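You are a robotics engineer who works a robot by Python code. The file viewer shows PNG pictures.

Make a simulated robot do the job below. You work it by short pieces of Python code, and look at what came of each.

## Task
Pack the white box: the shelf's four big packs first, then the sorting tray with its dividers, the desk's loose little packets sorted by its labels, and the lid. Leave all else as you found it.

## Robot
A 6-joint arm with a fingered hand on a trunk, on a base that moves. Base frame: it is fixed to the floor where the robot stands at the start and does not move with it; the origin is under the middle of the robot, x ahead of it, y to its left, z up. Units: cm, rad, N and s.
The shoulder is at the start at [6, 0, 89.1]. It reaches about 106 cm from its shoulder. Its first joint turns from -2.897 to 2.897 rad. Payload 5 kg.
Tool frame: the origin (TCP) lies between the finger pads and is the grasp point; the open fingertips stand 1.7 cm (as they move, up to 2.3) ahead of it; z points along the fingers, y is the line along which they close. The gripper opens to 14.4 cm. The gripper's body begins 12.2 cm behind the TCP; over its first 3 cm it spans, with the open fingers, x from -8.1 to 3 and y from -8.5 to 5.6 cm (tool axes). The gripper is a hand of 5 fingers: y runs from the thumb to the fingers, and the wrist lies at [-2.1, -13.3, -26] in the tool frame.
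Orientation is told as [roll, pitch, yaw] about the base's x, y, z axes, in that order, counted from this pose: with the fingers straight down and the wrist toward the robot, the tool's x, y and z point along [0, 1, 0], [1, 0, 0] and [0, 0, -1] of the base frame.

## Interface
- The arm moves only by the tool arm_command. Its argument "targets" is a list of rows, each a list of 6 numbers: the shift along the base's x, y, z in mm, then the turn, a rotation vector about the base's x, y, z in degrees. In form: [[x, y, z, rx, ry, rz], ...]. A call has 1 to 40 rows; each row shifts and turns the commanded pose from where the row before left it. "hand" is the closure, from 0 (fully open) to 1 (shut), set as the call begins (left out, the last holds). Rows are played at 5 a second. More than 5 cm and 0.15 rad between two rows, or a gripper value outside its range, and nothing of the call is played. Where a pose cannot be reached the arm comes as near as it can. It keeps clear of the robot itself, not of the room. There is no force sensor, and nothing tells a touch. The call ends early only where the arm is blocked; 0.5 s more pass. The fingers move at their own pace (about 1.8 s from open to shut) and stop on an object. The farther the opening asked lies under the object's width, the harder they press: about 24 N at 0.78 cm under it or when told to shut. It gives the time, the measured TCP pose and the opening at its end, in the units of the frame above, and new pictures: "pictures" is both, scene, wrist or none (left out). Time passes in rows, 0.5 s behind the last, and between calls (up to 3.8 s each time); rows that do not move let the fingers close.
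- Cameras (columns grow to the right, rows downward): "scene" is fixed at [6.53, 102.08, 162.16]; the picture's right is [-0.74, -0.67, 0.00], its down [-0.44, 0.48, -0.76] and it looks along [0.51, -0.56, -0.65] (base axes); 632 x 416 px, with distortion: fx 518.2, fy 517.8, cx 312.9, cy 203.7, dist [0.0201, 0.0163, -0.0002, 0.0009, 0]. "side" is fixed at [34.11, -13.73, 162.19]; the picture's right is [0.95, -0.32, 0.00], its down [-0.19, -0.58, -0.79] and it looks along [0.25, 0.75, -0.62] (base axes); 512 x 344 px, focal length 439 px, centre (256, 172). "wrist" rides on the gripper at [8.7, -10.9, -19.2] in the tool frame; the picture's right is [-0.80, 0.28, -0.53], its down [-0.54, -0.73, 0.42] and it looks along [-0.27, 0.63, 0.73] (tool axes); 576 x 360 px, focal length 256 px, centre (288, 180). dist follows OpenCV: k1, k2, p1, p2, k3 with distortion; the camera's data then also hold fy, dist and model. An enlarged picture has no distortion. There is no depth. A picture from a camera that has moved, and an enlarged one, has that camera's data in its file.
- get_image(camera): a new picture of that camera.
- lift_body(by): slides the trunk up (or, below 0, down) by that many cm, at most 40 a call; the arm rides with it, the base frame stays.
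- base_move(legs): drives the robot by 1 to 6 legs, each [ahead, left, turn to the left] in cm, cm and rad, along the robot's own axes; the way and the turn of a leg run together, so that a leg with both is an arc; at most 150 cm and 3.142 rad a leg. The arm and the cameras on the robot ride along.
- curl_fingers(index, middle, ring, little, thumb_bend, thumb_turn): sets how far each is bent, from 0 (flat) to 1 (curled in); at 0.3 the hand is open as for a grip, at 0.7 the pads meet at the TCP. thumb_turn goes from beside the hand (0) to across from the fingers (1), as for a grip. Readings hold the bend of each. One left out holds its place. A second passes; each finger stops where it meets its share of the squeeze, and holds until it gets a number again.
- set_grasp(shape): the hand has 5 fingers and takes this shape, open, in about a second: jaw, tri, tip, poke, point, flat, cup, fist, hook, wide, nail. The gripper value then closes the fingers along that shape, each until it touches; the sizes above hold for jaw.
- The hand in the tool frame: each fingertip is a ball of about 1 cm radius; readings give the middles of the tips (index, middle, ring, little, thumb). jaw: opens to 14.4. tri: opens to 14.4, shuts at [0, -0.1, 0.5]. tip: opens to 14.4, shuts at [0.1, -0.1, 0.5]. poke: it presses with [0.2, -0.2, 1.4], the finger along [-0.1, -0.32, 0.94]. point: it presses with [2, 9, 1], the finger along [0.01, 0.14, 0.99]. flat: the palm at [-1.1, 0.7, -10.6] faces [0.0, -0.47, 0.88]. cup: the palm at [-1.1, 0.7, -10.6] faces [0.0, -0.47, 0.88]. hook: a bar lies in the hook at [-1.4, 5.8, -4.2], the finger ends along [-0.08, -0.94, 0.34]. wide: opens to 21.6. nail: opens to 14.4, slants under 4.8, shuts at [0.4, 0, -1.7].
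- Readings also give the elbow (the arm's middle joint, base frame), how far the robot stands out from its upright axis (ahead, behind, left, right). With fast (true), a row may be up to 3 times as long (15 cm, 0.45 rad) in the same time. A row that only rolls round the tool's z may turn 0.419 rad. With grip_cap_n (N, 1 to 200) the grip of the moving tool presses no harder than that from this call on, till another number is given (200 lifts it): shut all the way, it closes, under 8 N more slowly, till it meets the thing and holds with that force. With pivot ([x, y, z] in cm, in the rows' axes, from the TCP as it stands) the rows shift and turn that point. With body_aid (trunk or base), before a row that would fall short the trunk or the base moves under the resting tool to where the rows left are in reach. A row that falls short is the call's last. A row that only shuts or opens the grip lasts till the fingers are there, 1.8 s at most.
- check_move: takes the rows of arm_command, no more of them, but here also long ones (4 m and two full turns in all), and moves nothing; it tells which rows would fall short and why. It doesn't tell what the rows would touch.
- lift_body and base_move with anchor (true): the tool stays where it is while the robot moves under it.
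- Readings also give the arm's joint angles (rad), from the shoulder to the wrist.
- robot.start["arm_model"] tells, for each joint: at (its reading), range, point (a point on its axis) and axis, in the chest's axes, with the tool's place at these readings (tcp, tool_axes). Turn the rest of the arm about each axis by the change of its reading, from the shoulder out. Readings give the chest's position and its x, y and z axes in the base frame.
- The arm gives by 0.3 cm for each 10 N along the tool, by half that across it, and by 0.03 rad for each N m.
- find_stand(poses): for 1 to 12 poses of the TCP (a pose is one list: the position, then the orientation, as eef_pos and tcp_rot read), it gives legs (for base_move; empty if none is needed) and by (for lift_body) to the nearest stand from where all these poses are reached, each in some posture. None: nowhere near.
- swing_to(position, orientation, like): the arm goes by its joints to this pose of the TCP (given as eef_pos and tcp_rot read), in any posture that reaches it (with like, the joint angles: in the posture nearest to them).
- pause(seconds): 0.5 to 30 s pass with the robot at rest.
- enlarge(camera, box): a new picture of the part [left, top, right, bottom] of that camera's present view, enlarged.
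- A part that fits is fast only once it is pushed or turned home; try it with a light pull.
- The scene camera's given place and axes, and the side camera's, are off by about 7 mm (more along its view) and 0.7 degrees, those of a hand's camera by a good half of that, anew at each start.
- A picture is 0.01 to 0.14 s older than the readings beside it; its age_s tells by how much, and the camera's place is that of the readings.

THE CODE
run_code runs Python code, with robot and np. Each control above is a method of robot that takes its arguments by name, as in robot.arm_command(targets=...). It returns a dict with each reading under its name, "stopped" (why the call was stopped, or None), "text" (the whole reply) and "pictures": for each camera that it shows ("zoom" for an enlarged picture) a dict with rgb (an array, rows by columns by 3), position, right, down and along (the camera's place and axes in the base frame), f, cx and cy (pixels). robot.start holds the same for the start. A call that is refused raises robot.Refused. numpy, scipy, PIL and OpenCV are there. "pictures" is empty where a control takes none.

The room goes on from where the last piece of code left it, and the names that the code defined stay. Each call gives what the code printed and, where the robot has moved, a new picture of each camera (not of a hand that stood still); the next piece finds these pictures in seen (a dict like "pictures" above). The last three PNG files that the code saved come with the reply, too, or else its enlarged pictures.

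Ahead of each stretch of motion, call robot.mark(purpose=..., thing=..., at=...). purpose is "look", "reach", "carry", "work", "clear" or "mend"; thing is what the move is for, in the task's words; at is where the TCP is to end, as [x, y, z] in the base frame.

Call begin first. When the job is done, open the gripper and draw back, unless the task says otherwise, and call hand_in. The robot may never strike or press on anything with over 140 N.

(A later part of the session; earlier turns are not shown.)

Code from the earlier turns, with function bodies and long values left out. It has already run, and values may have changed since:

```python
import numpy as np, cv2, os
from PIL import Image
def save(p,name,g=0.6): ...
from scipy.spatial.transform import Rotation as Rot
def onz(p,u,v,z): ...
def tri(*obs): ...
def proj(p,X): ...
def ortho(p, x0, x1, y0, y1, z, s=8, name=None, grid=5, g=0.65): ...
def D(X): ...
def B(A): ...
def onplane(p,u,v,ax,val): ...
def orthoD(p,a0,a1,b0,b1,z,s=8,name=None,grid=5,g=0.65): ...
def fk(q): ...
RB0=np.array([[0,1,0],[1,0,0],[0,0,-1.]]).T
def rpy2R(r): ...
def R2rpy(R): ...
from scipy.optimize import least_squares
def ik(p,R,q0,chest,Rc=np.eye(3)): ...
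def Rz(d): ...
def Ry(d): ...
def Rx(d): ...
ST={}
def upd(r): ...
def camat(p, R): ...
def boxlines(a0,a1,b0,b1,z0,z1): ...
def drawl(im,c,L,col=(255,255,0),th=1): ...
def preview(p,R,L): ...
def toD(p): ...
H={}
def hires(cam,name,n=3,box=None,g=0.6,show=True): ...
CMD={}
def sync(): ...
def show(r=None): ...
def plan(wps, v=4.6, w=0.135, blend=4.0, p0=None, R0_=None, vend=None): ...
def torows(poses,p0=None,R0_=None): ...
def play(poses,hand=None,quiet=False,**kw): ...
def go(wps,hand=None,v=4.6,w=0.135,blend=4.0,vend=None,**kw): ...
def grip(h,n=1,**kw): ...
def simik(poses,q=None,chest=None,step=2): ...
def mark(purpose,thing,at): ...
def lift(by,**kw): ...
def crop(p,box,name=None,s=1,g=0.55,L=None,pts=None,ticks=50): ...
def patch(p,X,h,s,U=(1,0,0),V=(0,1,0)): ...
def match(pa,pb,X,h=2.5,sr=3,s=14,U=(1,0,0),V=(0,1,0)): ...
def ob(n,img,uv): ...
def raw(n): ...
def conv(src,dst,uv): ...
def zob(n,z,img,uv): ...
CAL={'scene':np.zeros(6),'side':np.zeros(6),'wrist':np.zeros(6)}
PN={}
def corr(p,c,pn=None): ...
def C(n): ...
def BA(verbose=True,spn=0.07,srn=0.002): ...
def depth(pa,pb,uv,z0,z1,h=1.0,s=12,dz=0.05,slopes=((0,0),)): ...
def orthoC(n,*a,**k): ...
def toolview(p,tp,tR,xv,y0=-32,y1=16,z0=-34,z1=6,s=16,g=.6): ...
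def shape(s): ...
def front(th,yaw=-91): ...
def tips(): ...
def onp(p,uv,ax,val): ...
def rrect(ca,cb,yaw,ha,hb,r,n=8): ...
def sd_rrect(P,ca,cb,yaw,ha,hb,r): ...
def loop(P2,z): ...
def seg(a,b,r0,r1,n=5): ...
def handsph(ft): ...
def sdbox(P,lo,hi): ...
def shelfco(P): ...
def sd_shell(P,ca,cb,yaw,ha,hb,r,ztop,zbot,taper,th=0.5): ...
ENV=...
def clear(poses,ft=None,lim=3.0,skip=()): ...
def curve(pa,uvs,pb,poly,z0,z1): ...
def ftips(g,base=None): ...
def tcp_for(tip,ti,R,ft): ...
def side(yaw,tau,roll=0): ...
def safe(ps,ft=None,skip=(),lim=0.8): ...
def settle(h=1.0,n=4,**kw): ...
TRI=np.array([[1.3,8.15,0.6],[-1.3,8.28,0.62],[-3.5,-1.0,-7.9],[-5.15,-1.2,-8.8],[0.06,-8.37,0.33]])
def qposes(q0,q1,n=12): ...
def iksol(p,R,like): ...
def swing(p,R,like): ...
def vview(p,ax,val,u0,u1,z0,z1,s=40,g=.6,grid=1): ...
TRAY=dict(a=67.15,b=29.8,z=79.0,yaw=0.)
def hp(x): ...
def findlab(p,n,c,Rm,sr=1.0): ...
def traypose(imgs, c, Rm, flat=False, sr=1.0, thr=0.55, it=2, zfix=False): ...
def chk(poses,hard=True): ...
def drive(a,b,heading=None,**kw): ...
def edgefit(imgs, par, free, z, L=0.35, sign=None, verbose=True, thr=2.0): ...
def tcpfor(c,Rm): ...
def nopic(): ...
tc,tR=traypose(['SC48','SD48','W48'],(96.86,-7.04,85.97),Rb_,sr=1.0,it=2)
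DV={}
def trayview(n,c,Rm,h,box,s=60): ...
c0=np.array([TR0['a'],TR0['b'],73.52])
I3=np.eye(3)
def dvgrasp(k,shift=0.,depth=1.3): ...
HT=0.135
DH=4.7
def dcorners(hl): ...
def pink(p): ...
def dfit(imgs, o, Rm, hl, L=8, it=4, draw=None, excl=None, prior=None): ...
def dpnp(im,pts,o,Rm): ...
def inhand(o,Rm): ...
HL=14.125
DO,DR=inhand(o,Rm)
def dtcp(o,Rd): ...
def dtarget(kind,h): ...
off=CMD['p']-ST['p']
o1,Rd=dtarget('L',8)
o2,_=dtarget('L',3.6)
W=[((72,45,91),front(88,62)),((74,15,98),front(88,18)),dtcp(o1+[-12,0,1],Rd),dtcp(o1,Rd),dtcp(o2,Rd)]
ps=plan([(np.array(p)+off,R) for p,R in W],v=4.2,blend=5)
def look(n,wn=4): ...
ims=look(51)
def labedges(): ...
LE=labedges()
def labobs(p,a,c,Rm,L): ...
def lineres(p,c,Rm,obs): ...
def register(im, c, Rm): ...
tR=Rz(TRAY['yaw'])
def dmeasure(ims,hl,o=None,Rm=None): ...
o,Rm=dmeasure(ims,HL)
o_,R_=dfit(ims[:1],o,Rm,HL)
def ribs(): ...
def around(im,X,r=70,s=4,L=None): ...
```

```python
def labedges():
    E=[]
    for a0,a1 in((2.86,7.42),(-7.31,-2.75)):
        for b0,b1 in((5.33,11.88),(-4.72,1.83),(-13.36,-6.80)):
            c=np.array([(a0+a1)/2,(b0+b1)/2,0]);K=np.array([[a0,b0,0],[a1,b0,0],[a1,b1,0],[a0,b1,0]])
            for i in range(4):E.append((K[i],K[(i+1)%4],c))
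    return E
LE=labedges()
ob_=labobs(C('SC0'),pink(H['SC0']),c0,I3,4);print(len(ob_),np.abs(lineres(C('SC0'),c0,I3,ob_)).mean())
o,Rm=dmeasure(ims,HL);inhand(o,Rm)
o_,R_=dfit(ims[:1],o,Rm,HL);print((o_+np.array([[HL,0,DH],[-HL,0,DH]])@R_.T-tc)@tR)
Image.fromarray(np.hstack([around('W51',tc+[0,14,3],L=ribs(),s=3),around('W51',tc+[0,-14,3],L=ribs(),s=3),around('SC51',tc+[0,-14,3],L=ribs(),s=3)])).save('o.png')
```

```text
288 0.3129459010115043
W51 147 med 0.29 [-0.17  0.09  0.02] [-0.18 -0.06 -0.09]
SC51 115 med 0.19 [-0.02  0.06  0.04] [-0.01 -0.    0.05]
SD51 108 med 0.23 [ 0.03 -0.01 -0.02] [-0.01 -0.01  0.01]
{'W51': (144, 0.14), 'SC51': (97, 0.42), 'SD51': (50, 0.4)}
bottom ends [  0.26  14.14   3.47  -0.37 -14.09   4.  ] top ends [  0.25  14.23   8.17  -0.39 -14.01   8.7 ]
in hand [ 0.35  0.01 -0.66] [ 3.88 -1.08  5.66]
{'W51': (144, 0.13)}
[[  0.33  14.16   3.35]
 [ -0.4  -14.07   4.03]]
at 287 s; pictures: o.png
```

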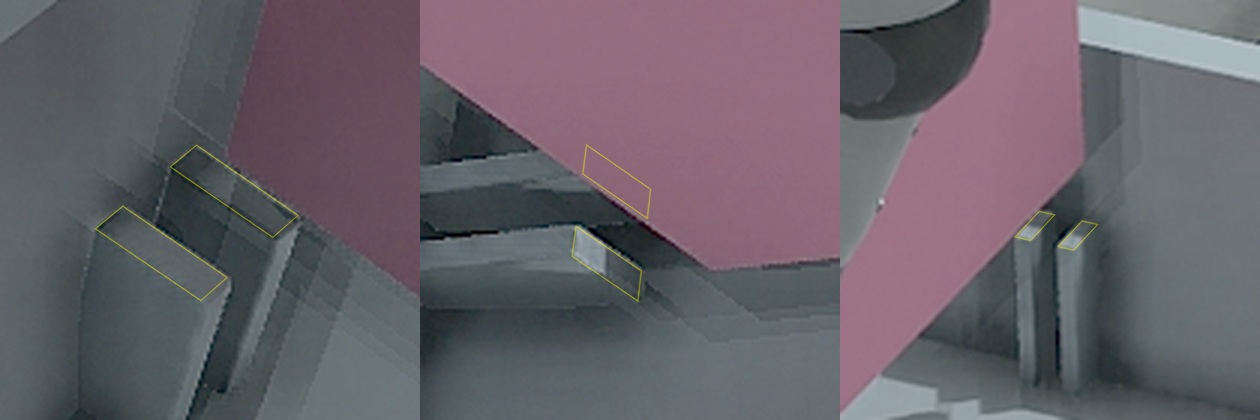

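```python
def dcorrect(o,Rm,kind,h):
    ot,Rt=dtarget(kind,h);dR=Rt@Rm.T
    return ot+dR@(CMD['p']-o), dR@CMD['R']
def dcorrect(o,Rm,kind,h):
    ot,Rt=dtarget(kind,h);dR=Rt@Rm.T
    return ot+dR@(ST['p']-o)+(CMD['p']-ST['p']), dR@CMD['R']
p,R=dcorrect(o,Rm,'L',3.0);print(p,CMD['p'],Rot.from_matrix(R@CMD['R'].T).as_rotvec(degrees=True))
DO,DR=inhand(o,Rm)
mark('carry','long divider',p-[0,0,3])
go([(p,R)],v=1.0,w=0.03)
ims=look(52);o,Rm=dmeasure(ims,HL);inhand(o,Rm);nopic()
```

```text
[97.12 -7.16 92.92] [97.   -7.06 93.66] [1.08 0.19 1.28]
in hand [ 0.35  0.01 -0.66] [ 3.88 -1.08  5.66]
t 287.8 p [97.11 -7.42 92.97] err [-0.   -0.27  0.05] rerr [ 0.14 -0.18 -0.33] open 0.0 q [ 0.09  0.41  0.    1.66  0.25  0.45 -0.59] chest [ 20.91  -5.56 102.95] stopped None
W52 150 med 0.29 [-0.16  0.01  0.08] [-0.27 -0.1  -0.2 ]
SC52 101 med 0.14 [-0. -0. -0.] [-0.01  0.    0.01]
SD52 75 med 0.21 [ 0.02 -0.01 -0.02] [-0.01 -0.    0.01]
{'W52': (144, 0.18), 'SC52': (94, 0.37), 'SD52': (46, 0.24)}
bottom ends [  0.11  13.96   2.85  -0.06 -14.29   2.89] top ends [  0.1   13.97   7.55  -0.06 -14.28   7.59]
in hand [ 0.28  0.03 -0.65] [ 3.89 -1.24  5.71]
at 288 s; pictures: scene, wrist, side, none.png
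```

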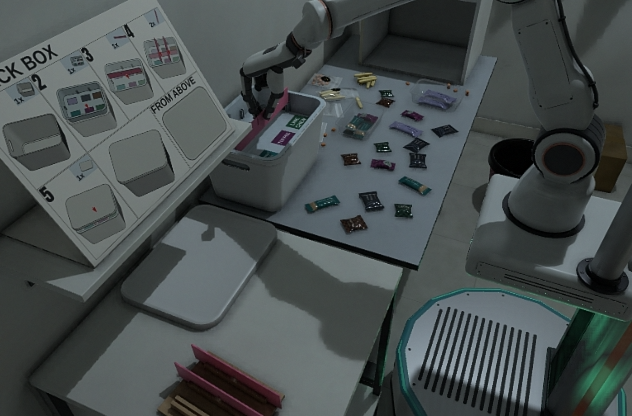

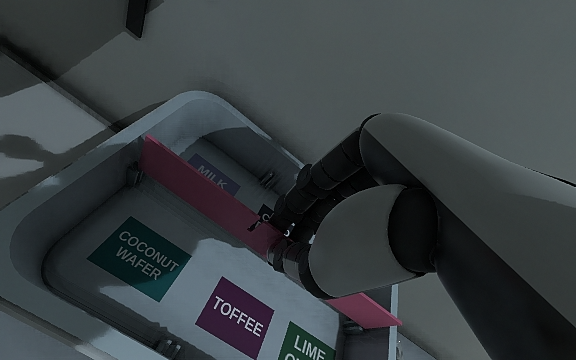

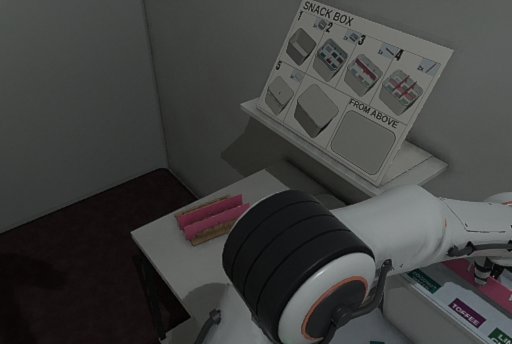

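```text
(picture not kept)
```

```python
p,R=dcorrect(o,Rm,'L',2.87);print(p-CMD['p'],Rot.from_matrix(R@CMD['R'].T).as_rotvec(degrees=True))
play([(p,R),(p-[0,0,.1],R),(p-[0,0,.35],R),(p-[0,0,.7],R),(p-[0,0,1.1],R)])
ims=look(53);o,Rm=dmeasure(ims,HL,o-[0,0,1.1],Rm);inhand(o,Rm)
L=ribs()
Image.fromarray(np.vstack([np.hstack([around(im,tc+tR@[0,s*14,2.6],r=70,s=3,L=L) for im in ims]) for s in(1,-1)])).save('v.png')
```

```text
[ 0.02  0.16 -0.  ] [0.09 0.09 0.34]
t 289.1 p [97.32 -7.19 91.78] err [ 0.18 -0.19 -0.04] rerr [ 0.   -0.38 -0.22] open 0.0 q [ 0.09  0.42  0.    1.66  0.28  0.44 -0.62] chest [ 20.92  -5.56 102.95] stopped None
W53 153 med 0.28 [-0.12  0.1   0.05] [-0.2  -0.07 -0.08]
SC53 104 med 0.18 [-0.03  0.05  0.03] [-0.02 -0.    0.03]
SD53 90 med 0.23 [-0.01 -0.01  0.02] [-0.01 -0.01  0.03]
{'W53': (135, 0.18), 'SC53': (87, 0.34), 'SD53': (48, 0.27)}
bottom ends [  0.04  14.14   1.93   0.13 -14.11   1.92] top ends [  0.05  14.14   6.63   0.15 -14.11   6.62]
in hand [ 0.23 -0.08 -0.9 ] [ 4.3  -1.09  5.65]
at 289 s; pictures: scene, wrist, side, v.png
```

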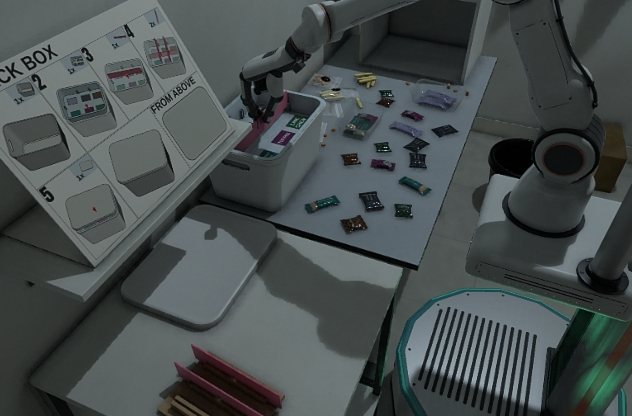

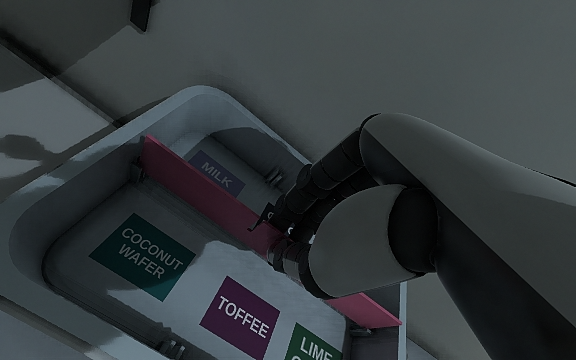

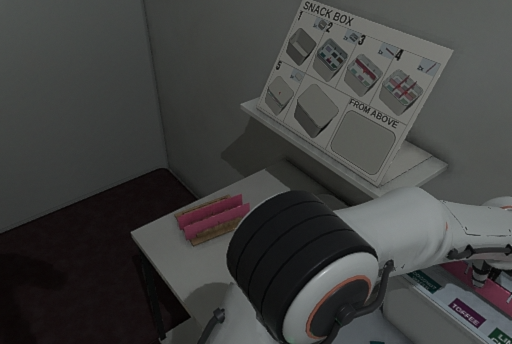

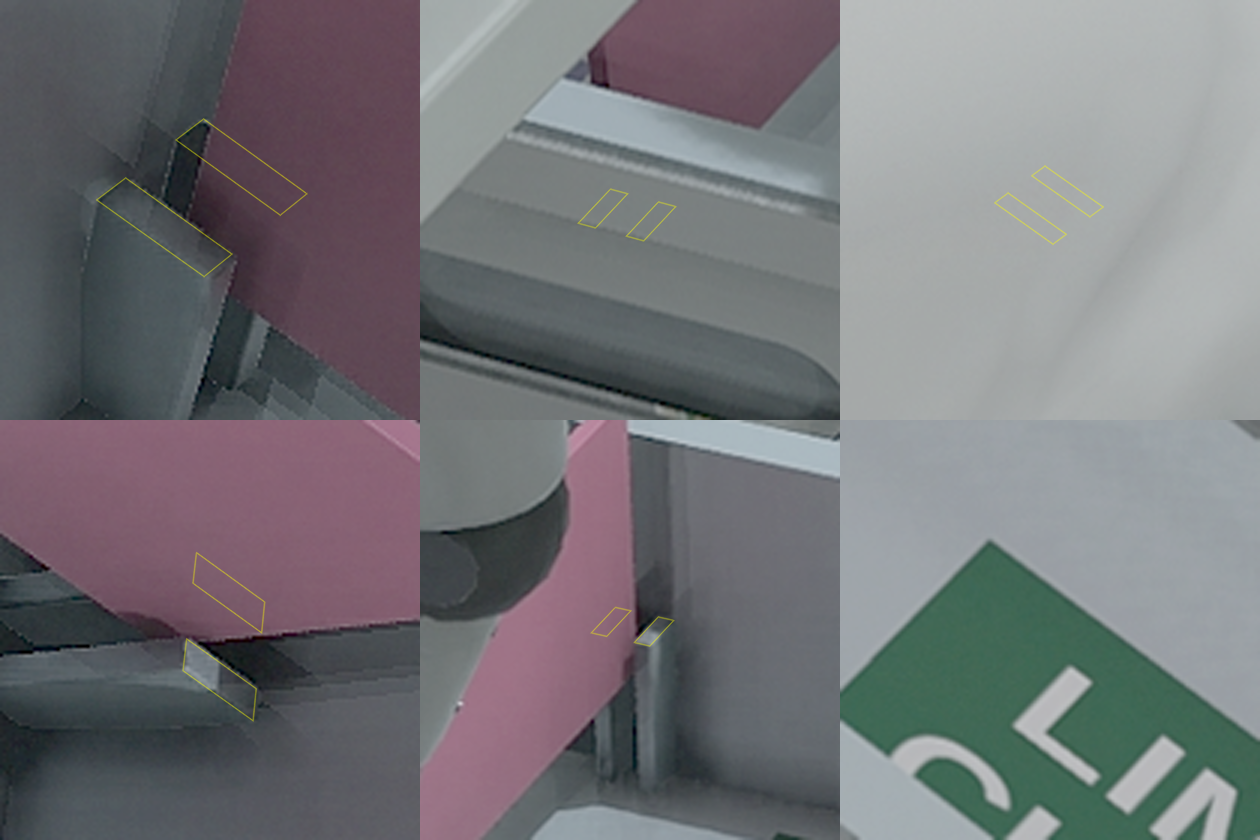

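```python
p,R=CMD['p'].copy(),CMD['R'].copy()
mark('work','long divider',p-[0,0,2.2])
play([(p-[0.02,0,d],R) for d in(.5,1.1,1.6,1.95,2.2)])
ims=look(54);o,Rm=dmeasure(ims,HL,o-[0,0,1.9],Rm);inhand(o,Rm)
Image.fromarray(np.vstack([np.hstack([around(im,tc+tR@[0,s*14,1.6],r=100,s=2,L=L) for im in ims]) for s in(1,-1)])).save('v.png')
```

```text
t 290.3 p [97.23 -7.23 90.12] err [ 0.11 -0.23  0.5 ] rerr [ 0.01 -0.44 -0.22] open 0.0 q [ 0.09  0.44  0.    1.68  0.34  0.39 -0.66] chest [ 20.86  -5.57 102.97] stopped None
W54 172 med 0.34 [-0.15  0.07 -0.02] [-0.14 -0.   -0.12]
SC54 112 med 0.19 [-0.02  0.03  0.03] [-0.02 -0.01  0.03]
SD54 86 med 0.22 [ 0.01 -0.01  0.  ] [-0.01 -0.    0.01]
{'W54': (94, 0.21), 'SC54': (88, 0.56), 'SD54': (46, 0.24)}
bottom ends [ -0.06  14.15   0.12   0.06 -14.1   -0.02] top ends [ -0.03  14.12   4.82   0.09 -14.12   4.68]
in hand [ 0.25 -0.08 -0.69] [ 4.53 -0.81  5.61]
at 290 s; pictures: scene, wrist, side, v.png
```

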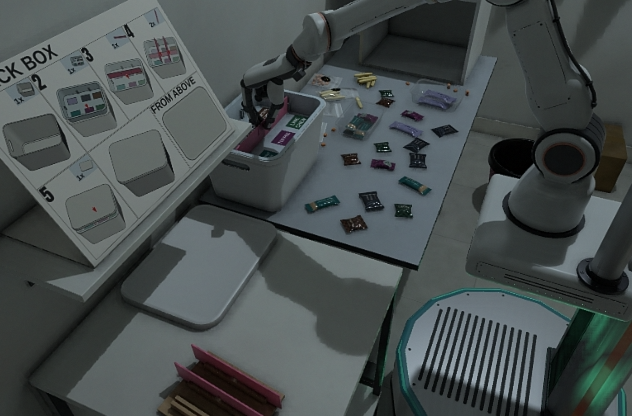

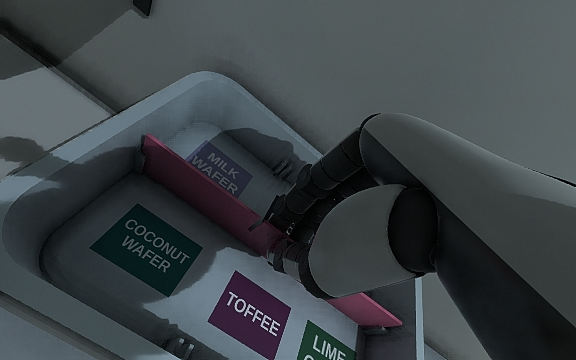

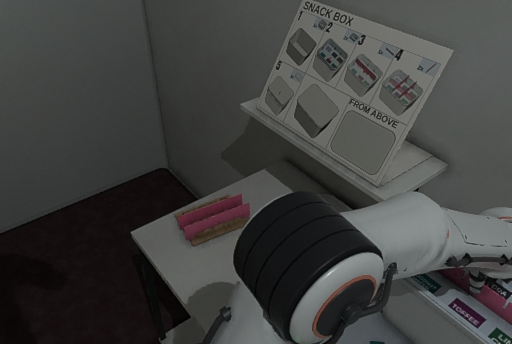

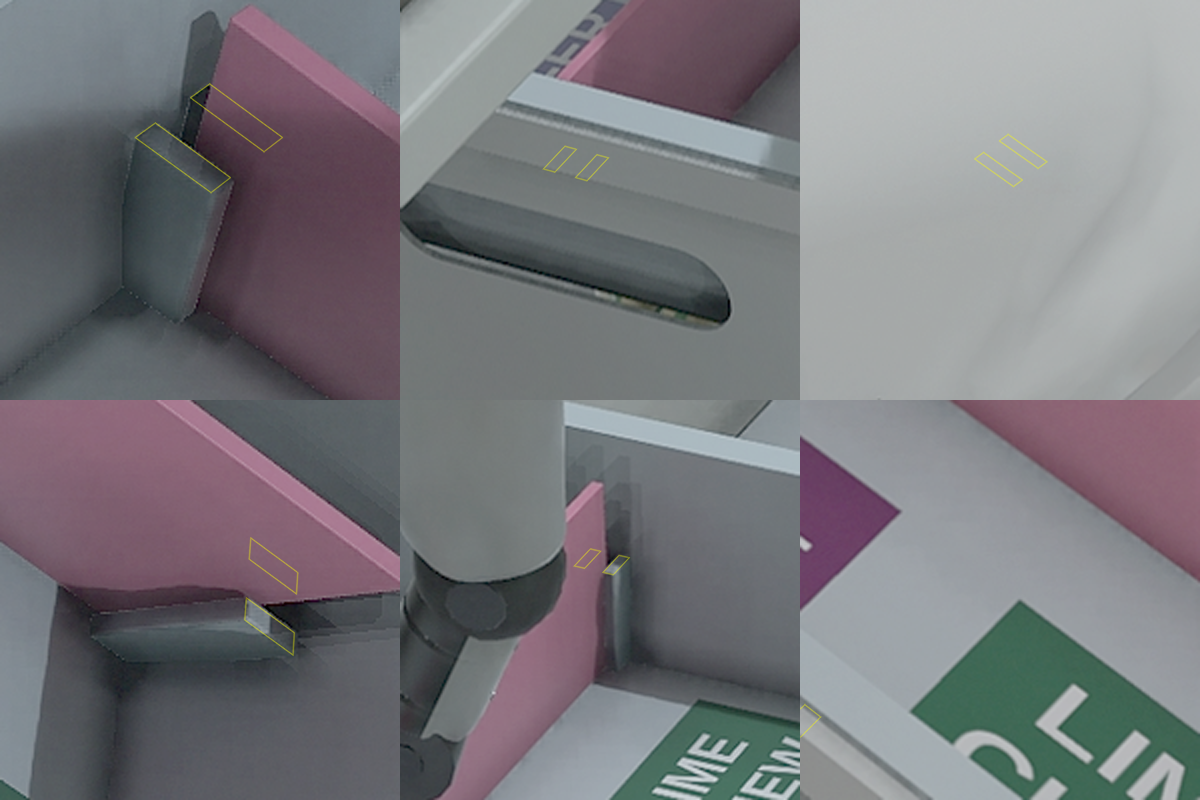

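```python
print(ST['fingertips'],TRI, list(ENV.keys()),DV)
pg,Rg=dvgrasp('S',-3.4,1.3);print(pg,Rot.from_matrix(Rg@RB0.T).as_euler('xyz',degrees=True))
p0=CMD['p'].copy()
ps=plan([(p0+[0,0,3],None),(p0+[-3,0,9],None),((74,20,97),Rz(45)@RB0),(pg+[0,0,11],Rg),(pg+[0,0,4.5],Rg)],blend=5)
ft=ftips(2.2,TRI);clear(ps,ft);simik(ps);chk(ps)
clear(plan([(pg,Rg)],p0=pg+[0,0,4],R0_=Rg,v=1),ftips(2.0,TRI))
for kind in(2.97,-5.87):
    ot,Rt=dtarget(kind,0);pp=(ot+[-3.4,0,-0.8],Rt);clear([pp],ftips(0.3,TRI));simik([pp],step=1)
```

```text
[[ 1.18  0.9   0.59]
 [-1.21  0.63  0.44]
 [-3.57 -0.64 -9.23]
 [-5.26 -0.8  -9.97]
 [ 0.05 -1.08  0.45]] [[ 1.3   8.15  0.6 ]
 [-1.3   8.28  0.62]
 [-3.5  -1.   -7.9 ]
 [-5.15 -1.2  -8.8 ]
 [ 0.06 -8.37  0.33]] ['desk', 'table', 'wall', 'ledge', 'sheet', 'box', 'sh_near', 'sh_far', 'sh_bot', 'sh_mid', 'sh_top', 'sh_back', 'tub1', 'tub2', 'sticks', 'dividers', 'tray'] {'L nt': array([60.17, 63.05, 78.73]), 'L nb': array([60.06, 62.72, 74.04]), 'L ft': array([88.16, 59.26, 78.63]), 'L n1a': array([70.89, 61.53, 78.73]), 'L n1b': array([71.38, 61.56, 78.72]), 'L n2a': array([79.75, 60.42, 78.73]), 'L n2b': array([80.22, 60.37, 78.72]), 'M nt': array([63.7 , 58.04, 78.71]), 'M nb': array([63.52, 57.7 , 74.1 ]), 'M ft': array([83.41, 55.39, 78.63]), 'M notch': array([73.71, 56.58, 76.41]), 'S nt': array([63.1 , 53.56, 78.74]), 'S nb': array([63.04, 53.36, 73.97]), 'S ft': array([82.82, 50.9 , 78.61]), 'S fb': array([82.57, 50.6 , 74.02]), 'S notch': array([73.08, 52.11, 76.43])}
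[69.6  52.75 77.88] [-0.  -2.  82.3]
clear {'ledge': (0.8, 'index', 6), 'sheet': (2.2, 'middle', 7), 'dividers': (2.1, 'middle', 20)} of 21
ik err 0.0 maxstep [0.15 0.18 0.   0.2  0.1  0.12 0.15] 
 end [-0.8   0.69  0.    1.48  0.65  0.63 -1.42] min [-0.8   0.02  0.    1.47  0.18  0.43 -1.42] max [ 0.09  0.69  0.    2.04  0.65  0.69 -0.58]
every row is in reach
clear {'dividers': (-2.4, 'middle', 6)} of 7
clear {} of 1
ik err 0.0 maxstep [0. 0. 0. 0. 0. 0. 0.] 
 end [ 0.16  0.85  0.    0.99  0.1   1.74 -2.4 ] min [ 0.16  0.85  0.    0.99  0.1   1.74 -2.4 ] max [ 0.16  0.85  0.    0.99  0.1   1.74 -2.4 ]
clear {} of 1
ik err 0.0 maxstep [0. 0. 0. 0. 0. 0. 0.] 
 end [ 0.28  0.94  0.    0.84 -0.    1.91 -2.54] min [ 0.28  0.94  0.    0.84 -0.    1.91 -2.54] max [ 0.28  0.94  0.    0.84 -0.    1.91 -2.54]
at 290 s; pictures: scene, wrist, side
```

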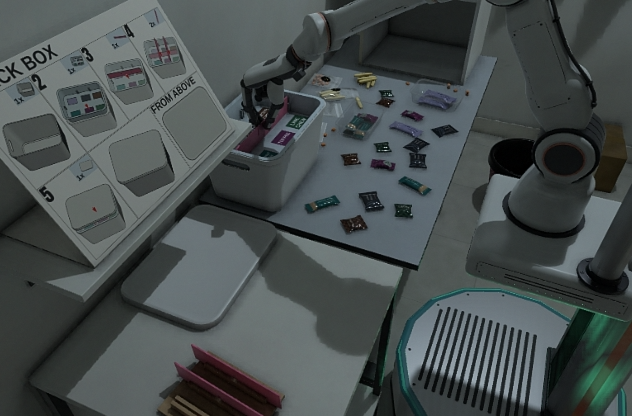

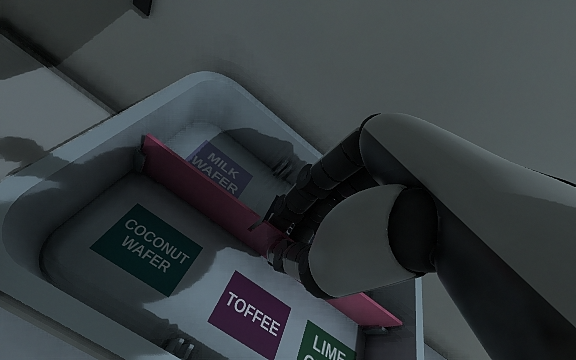

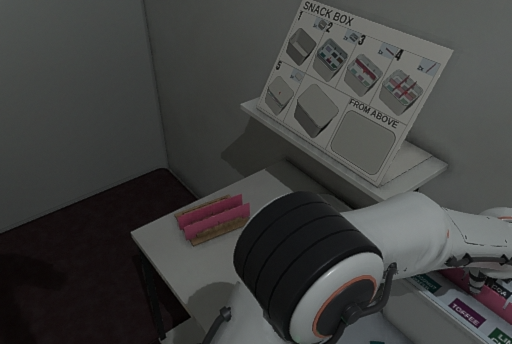

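```python
print([ (j['range']) for j in (robot.start['arm_model']['joints'] if 'joints' in robot.start['arm_model'] else [])] or robot.start['arm_model'])
def plate(c,yaw,half):
    c=np.array(c,float);Q=Rz(yaw);half=np.array(half,float)
    def f(P):
        q=np.abs((P-c)@Q)-half;return np.linalg.norm(np.maximum(q,0),axis=1)+np.minimum(q.max(1),0)
    return f
del ENV['dividers']
for k in'SM': ENV['div'+k]=plate((DV[k+' nt']+DV[k+' ft'])/2+[0,0,-2.35],-7.7,(9.95,.15,2.35))
ENV['divL']=plate(tc+[0.04,0,2.35],0,(.15,14.1,2.35))
ps=plan([(p0+[0,0,3],None),(p0+[-4,0,8],None),((76,4,98),Rz(25)@RB0),(pg+[0,-6,13],Rg),(pg+[0,0,8],Rg),(pg+[0,0,4],Rg)],blend=6)
clear(ps,ft);simik(ps);chk(ps)
clear(plan([(pg,Rg)],p0=pg+[0,0,4],R0_=Rg,v=1),ftips(2.0,TRI))
for kind in(2.97,-5.87):
    ot,Rt=dtarget(kind,0);pp=(ot+[-3.4,0,-0.8],Rt);clear([pp],ftips(0.3,TRI))
nopic()
```

```text
{'at': [-1.73538, -0.06388, 0.0, 1.91044, -1.17653, 1.74114, 1.33169], 'range': [[-2.86234, 2.86234], [-1.46608, 2.05949], [0.0, 0.0], [0.03491, 2.56563], [-2.86234, 2.86234], [-2.86234, 2.86234], [-3.00197, 3.00197]], 'point': [[6.03, -0.1, -17.14], [6.04, -0.13, 0.02], [6.15, -0.81, 10.61], [5.78, 1.45, 35.57], [3.54, 14.97, 35.78], [-0.86, 41.46, 28.22], [3.34, 41.47, 22.63]], 'axis': [[-0.0004, 0.0014, -1.0], [-0.9865, -0.1638, 0.0002], [0.0, 0.0, 0.0], [-0.9865, -0.1638, 0.0002], [-0.1578, 0.9496, -0.271], [-0.3716, 0.2067, -0.9051], [0.6011, 0.0013, -0.7991]], 'slides': [False, False, False, False, False, False, False], 'tcp': [12.45, 43.63, 2.2], 'tool_axes': [[0.0001, 1.0, 0.0018], [1.0, -0.0001, -0.0008], [-0.0008, 0.0018, -1.0]]}
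clear {'divL': (0.9, 'index', 0), 'divS': (2.3, 'middle', 20), 'divM': (2.4, 'middle', 20)} of 21
ik err 0.0 maxstep [0.16 0.18 0.   0.21 0.09 0.1  0.15] 
 end [-0.8   0.69  0.    1.49  0.66  0.62 -1.43] min [-0.8  -0.09  0.    1.48  0.21  0.43 -1.43] max [ 0.09  0.69  0.    2.15  0.66  0.74 -0.6 ]
every row is in reach
clear {'divS': (0.9, 'thumb', 6), 'divM': (0.2, 'middle', 6)} of 7
clear {'divL': (0.9, 'middle', 0)} of 1
clear {'divL': (0.9, 'middle', 0)} of 1
at 290 s; pictures: scene, wrist, side, none.png
```

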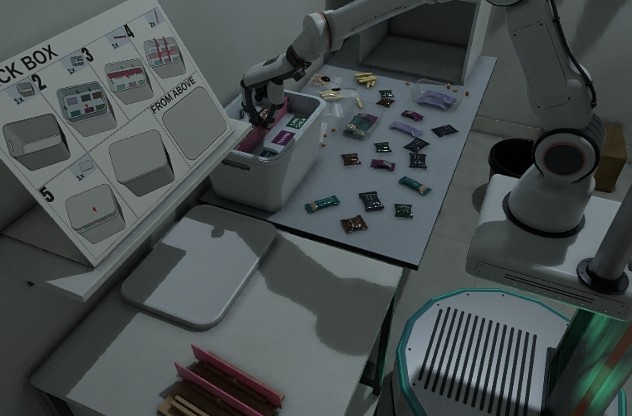

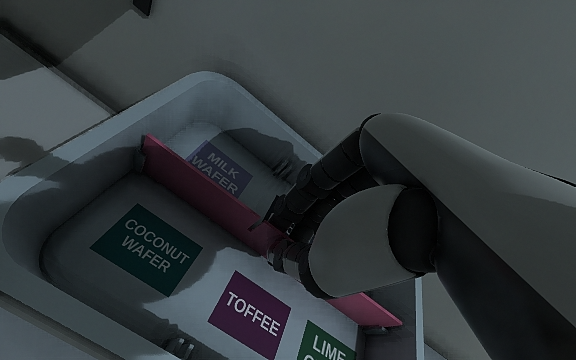

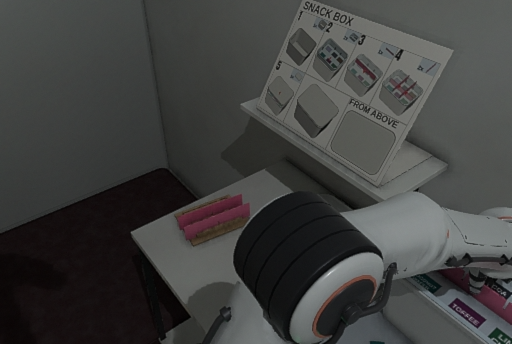

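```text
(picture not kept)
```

```python
pg,Rg=dvgrasp('M',-3.4,1.3)
clear(plan([(pg,Rg)],p0=pg+[0,0,4],R0_=Rg,v=1),ftips(2.0,TRI))
mark('clear','long divider',p0+[0,0,4])
R=CMD['R'].copy()
play([(p0+[0,0,.15],R),(p0+[0,0,.3],R),(p0+[0,0,.4],R)],hand=0.86)
print(ST['fingertips'])
ps=plan([(p0+[0,0,4],None),(p0+[-4,0,8],None),((76,4,98),Rz(25)@RB0),(pg+[0,-6,13],Rg),(pg+[0,0,8],Rg),(pg+[0,0,3.5],Rg)],blend=6)
safe(ps,ft,skip=('divL',));chk(ps)
assert ST['opening']>1.2
mark('reach','short divider',pg)
play(ps)
hires('wrist','W55',n=4,box=(90,90,450,360),show=False)
Ls=[(DV[k+' nt'],DV[k+' ft']) for k in'SM']
crop(C('W55'),(0,0,H['W55']['rgb'].shape[1],H['W55']['rgb'].shape[0]),'v',s=.8,L=Ls,pts=tips());print(tips())
```

```text
clear {'divS': (0.8, 'thumb', 6), 'divM': (0.9, 'thumb', 6)} of 7
t 291.4 p [97.14 -7.16 89.98] err [ 0.02 -0.16 -0.04] rerr [-0.01 -0.27 -0.1 ] open 1.6 q [ 0.09  0.44  0.    1.68  0.34  0.39 -0.65] chest [ 20.91  -5.57 102.95] stopped None
[[ 1.22  1.95  0.62]
 [-1.33  1.86  0.56]
 [-3.55 -0.88 -8.86]
 [-5.18 -1.1  -9.63]
 [ 0.04 -2.11  0.39]]
clear {'divS': (2.2, 'thumb', 21), 'divM': (2.0, 'middle', 21)} of 22
every row is in reach
t 296.3 p [70.27 57.07 81.41] err [ 0.07 -0.16  0.04] rerr [-0.04  0.12  0.09] open 1.97 q [-0.84  0.79  0.    1.33  0.58  0.65 -1.32] chest [ 21.04  -5.32 102.92] stopped None
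[[69.36 59.23 80.86]
 [71.74 58.91 80.84]
 [73.52 55.37 89.21]
 [75.3  55.02 90.15]
 [69.99 54.83 80.96]]
at 296 s; pictures: scene, wrist, side, v.png
```

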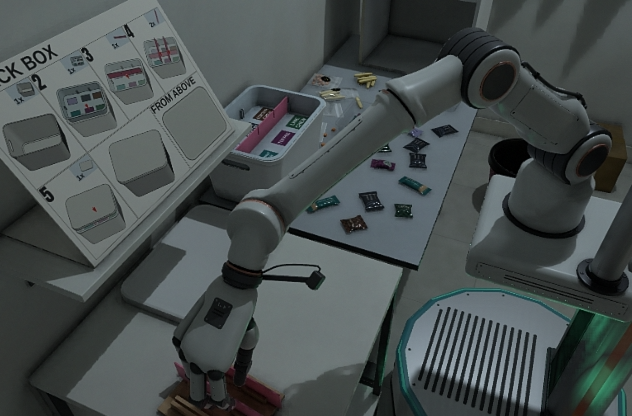

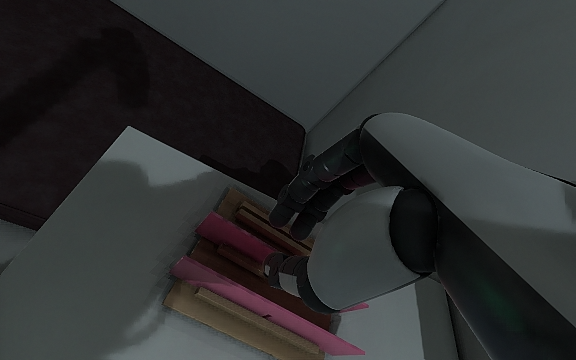

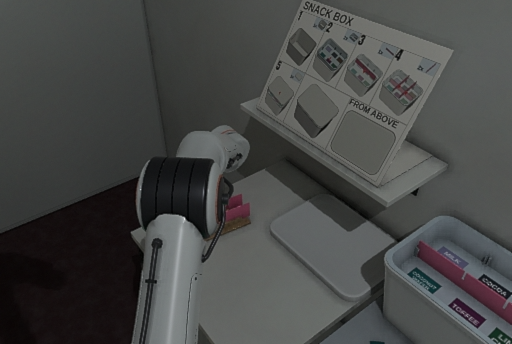

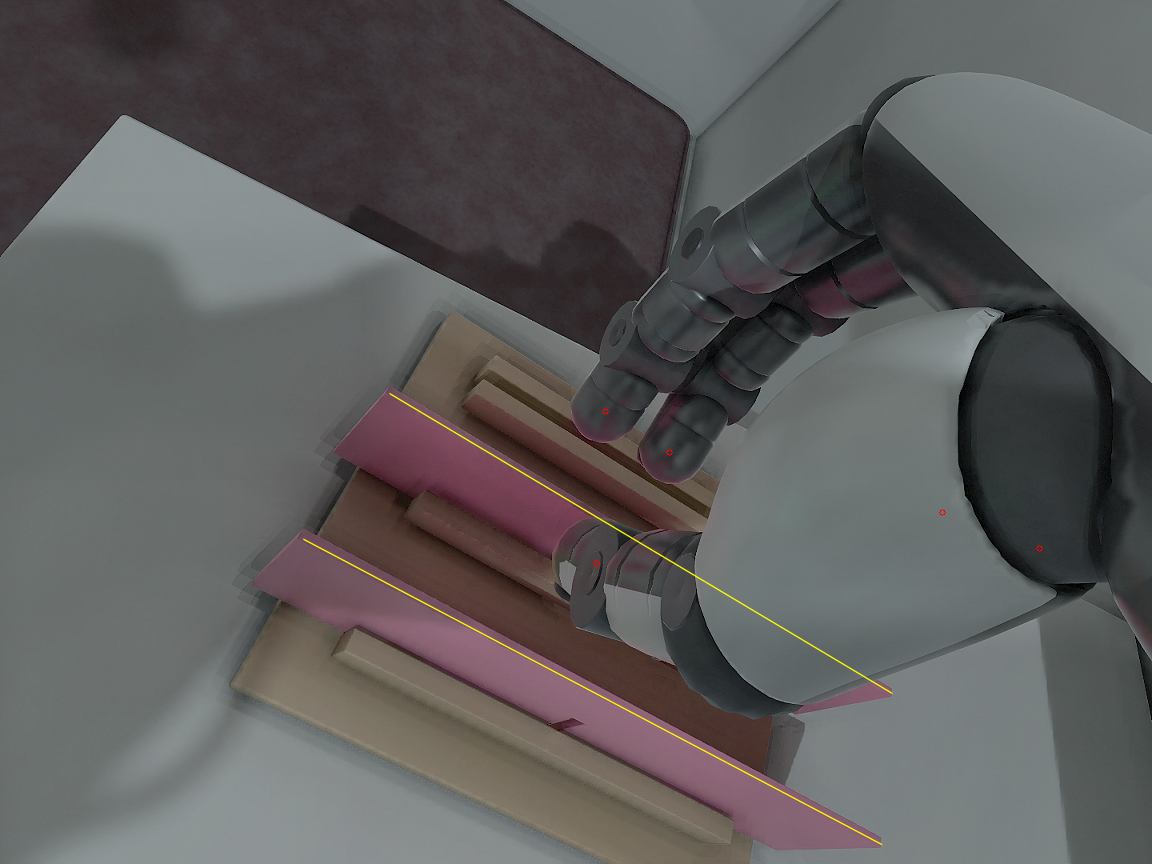

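```python
off=np.array([0,0.15,0])
go([(pg+off,Rg)],v=1.6)
grip(1,n=7,grip_cap_n=14);print(ST['fingertips'],tips())
mark('carry','short divider',pg+[0,0,5])
go([(pg+off+[0,0,4.5],Rg)],v=1.8,vend=1.2)
hires('wrist','W56',n=4,box=(90,90,450,360),show=False);hires('scene','SC56',n=6,box=(150,290,300,416),show=False);hires('side','SD56',n=6,box=(170,150,270,250),show=False)
HS=9.95
o=(DV['M nt']+DV['M ft'])/2+[0,0,4.5];Rm=Rz(82.3)@RB0
o,Rm=dfit(['W56','SC56','SD56'],o,Rm,HS,L=10);DO,DR=inhand(o,Rm);print(o)
def dlines(o,Rm,hl):
    K=o+dcorners(hl)@Rm.T;return [(K[i],K[j]) for i in range(8) for j in range(i) if bin(i^j).count('1')==1]
crop(C('W56'),(0,0,H['W56']['rgb'].shape[1],H['W56']['rgb'].shape[0]),'v',s=.8,L=dlines(o,Rm,HS));None
```

```text
t 297.9 p [70.25 57.29 77.88] err [ 0.05 -0.1   0.01] rerr [-0.04  0.12  0.09] open 1.97 q [-0.84  0.84  0.    1.33  0.65  0.6  -1.38] chest [ 21.05  -5.31 102.91] stopped None
t 300.4 p [70.24 57.33 77.93] err [ 0.04 -0.06  0.06] rerr [-0.04  0.06 -0.09] open 0.0 q [-0.84  0.84  0.    1.33  0.65  0.6  -1.38] chest [ 21.05  -5.31 102.91] stopped None
[[  1.26   0.73   0.52]
 [ -1.2    0.82   0.47]
 [ -3.56  -0.68  -9.29]
 [ -5.2   -0.82 -10.  ]
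 [  0.07  -1.03   0.42]] [[69.09 58.24 77.44]
 [71.54 57.99 77.49]
 [73.64 55.86 87.19]
 [75.25 55.47 87.89]
 [70.03 56.33 77.48]]
t 301.7 p [70.3  57.49 82.28] err [ 0.1   0.1  -0.09] rerr [0.13 0.1  0.03] open 0.0 q [-0.84  0.78  0.    1.32  0.56  0.66 -1.3 ] chest [ 21.05  -5.31 102.91] stopped None
{'W56': (61, 0.18), 'SC56': (70, 0.19), 'SD56': (38, 1.51)}
in hand [-3.26  0.14 -1.07] [ 6.23  0.43 -0.91]
[73.54 57.15 83.35]
at 302 s; pictures: scene, wrist, side, v.png
```

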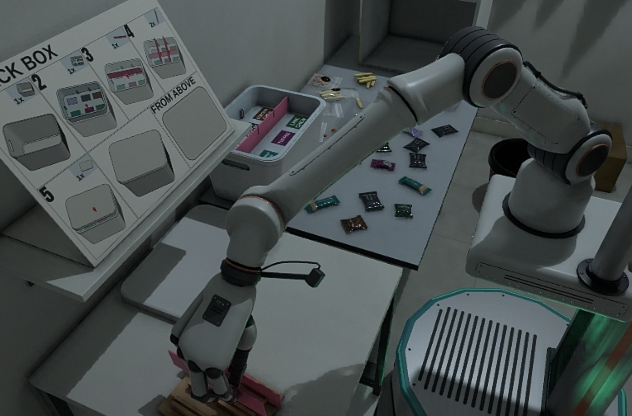

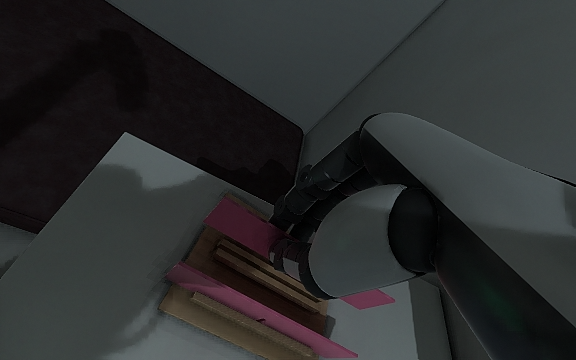

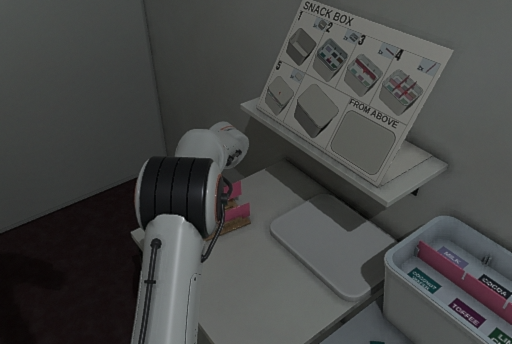

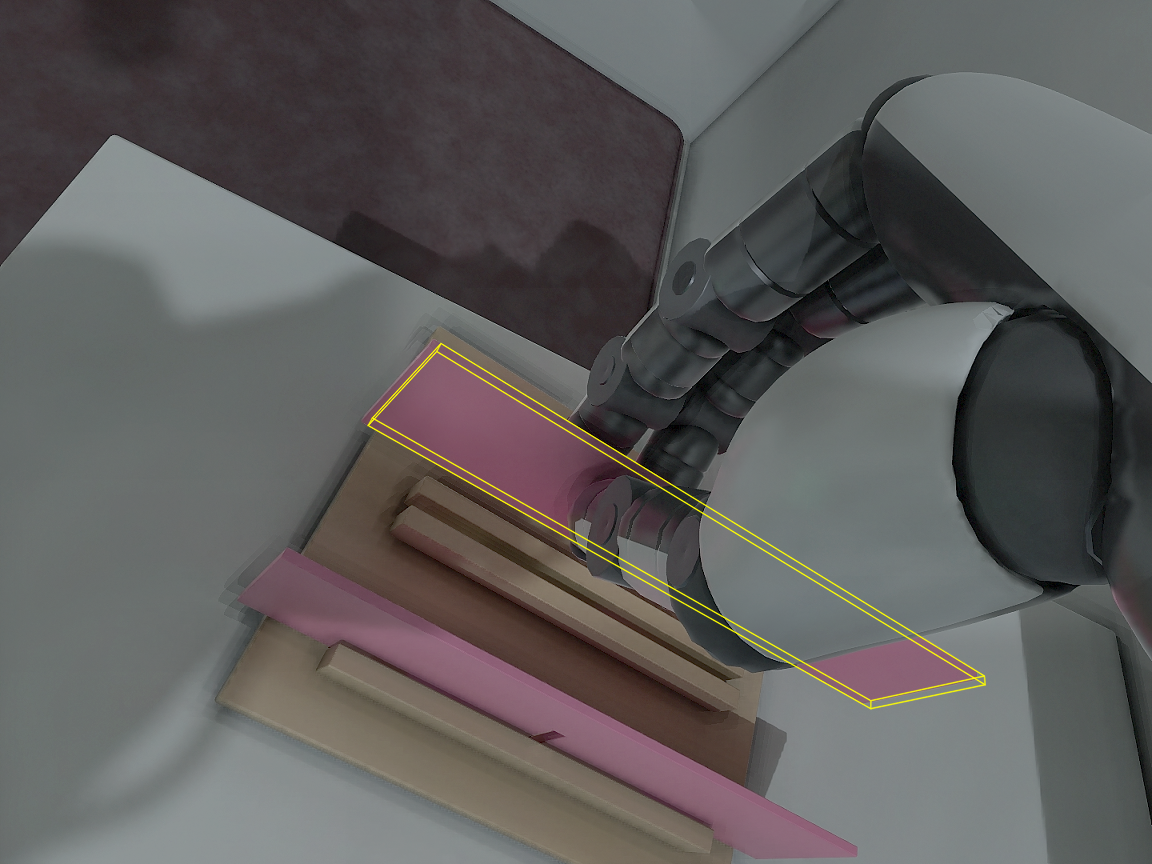

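```python
HS=10.0
def dclear(ps,hl,skip=()):
    K=np.array([[x,0,z] for x in np.linspace(-hl,hl,21) for z in(0,DH)]);res={}
    for k,(p,R) in enumerate(ps):
        P=p+(DO+K@DR.T)@R.T
        for n,f in ENV.items():
            if n in skip:continue
            d=f(P).min()
            if d<res.get(n,(3,))[0]:res[n]=(round(float(d),1),k)
    print('divider clear',res);return res
del ENV['divM']
KIND=-5.87
ph,Rh=dtcp(*dtarget(KIND,5.3));print(ph,Rot.from_matrix(Rh@RB0.T).as_euler('xyz',degrees=True))
p0=CMD['p'].copy()
ps=plan([(p0+[0,0,5],None),((71,30,96),None),((78,2,100),Rh),(ph+[-1,0,4.2],Rh),(ph,Rh)],blend=7)
safe(ps);dclear(ps,HS);simik(ps);chk(ps)
mark('carry','short divider',ph-[0,0,5.3])
play(ps)
ims=look(57);o,Rm=dmeasure(ims,HS);inhand(o,Rm)
Image.fromarray(np.vstack([np.hstack([around(im,tc+tR@[s*9.9,KIND,4.5],r=100,s=2,L=L+dlines(o,Rm,HS)) for im in ims]) for s in(1,-1)])).save('v.png')
```

```text
[ 93.78 -12.83  94.95] [-0.33 -6.24 88.93]
clear {} of 22
divider clear {'ledge': (2.2, 11), 'wall': (2.6, 21), 'box': (1.2, 21), 'tray': (0.3, 21), 'divL': (0.6, 21)}
ik err 0.0 maxstep [0.19 0.27 0.   0.42 0.13 0.22 0.23] 
 end [ 0.33  0.95  0.    0.73  0.01  2.09 -2.59] min [-0.85  0.17  0.    0.73 -0.    0.69 -2.6 ] max [ 0.33  0.95  0.    1.86  0.55  2.11 -1.26]
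every row is in reach
t 306.5 p [ 93.85 -12.94  94.87] err [ 0.07 -0.11 -0.08] rerr [ 0.3   0.27 -0.19] open 0.0 q [ 0.33  0.96  0.    0.72  0.01  2.1  -2.59] chest [ 21.16  -5.65 103.07] stopped None
W57 161 med 0.24 [ 0.04  0.09 -0.05] [0.04 0.14 0.05]
SC57 110 med 0.23 [-0.04  0.07  0.06] [-0.02 -0.01  0.03]
SD57 59 med 0.12 [ 0.08  0.   -0.09] [-0.01 -0.    0.01]
{'W57': (109, 0.24), 'SC57': (122, 0.83), 'SD57': (0, 9.0)}
bottom ends [-9.89 -5.86  5.09 10.1  -5.54  4.8 ] top ends [-9.82 -5.89  9.79 10.17 -5.57  9.5 ]
in hand [-3.36  0.38 -0.78] [ 6.14  1.14 -1.95]
at 306 s; pictures: scene, wrist, side, v.png
```

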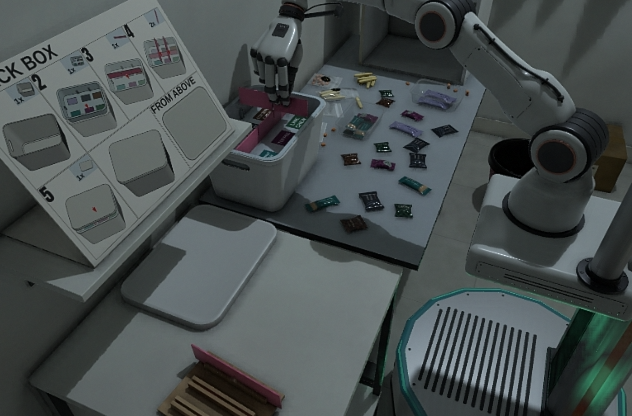

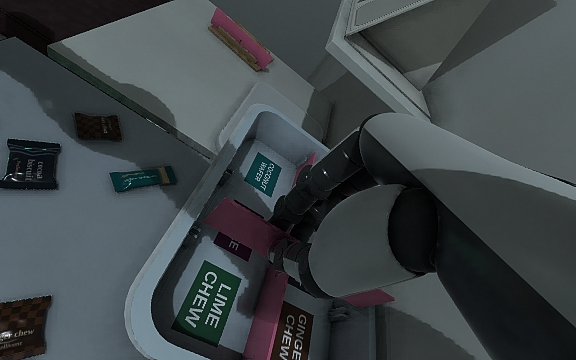

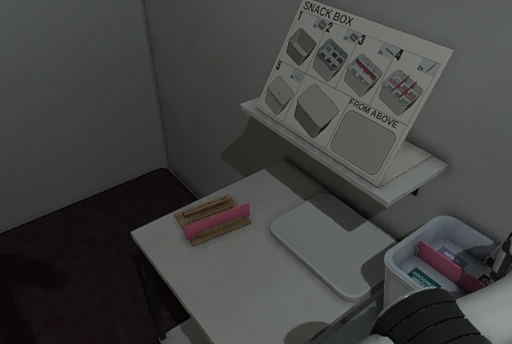

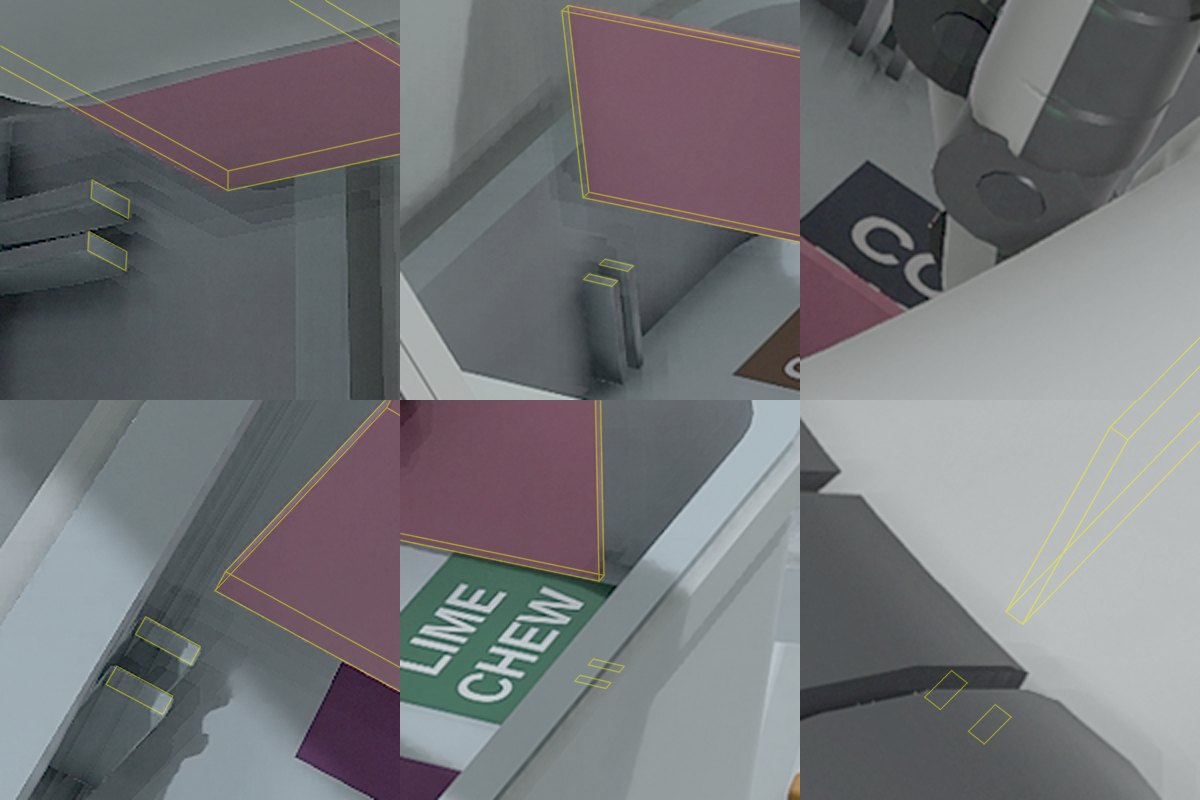

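```python
a=around('SC57',o+[0,0,-2.3],r=200,s=3,L=L+dlines(o,Rm,HS));Image.fromarray(a).save('v.png')
a=around('W57',o+[-2,0,-2.3],r=500,s=1.2,L=L+dlines(o,Rm,HS));Image.fromarray(a).save('v2.png');print(HT)
```

```text
0.135
at 306 s; pictures: v.png, v2.png
```

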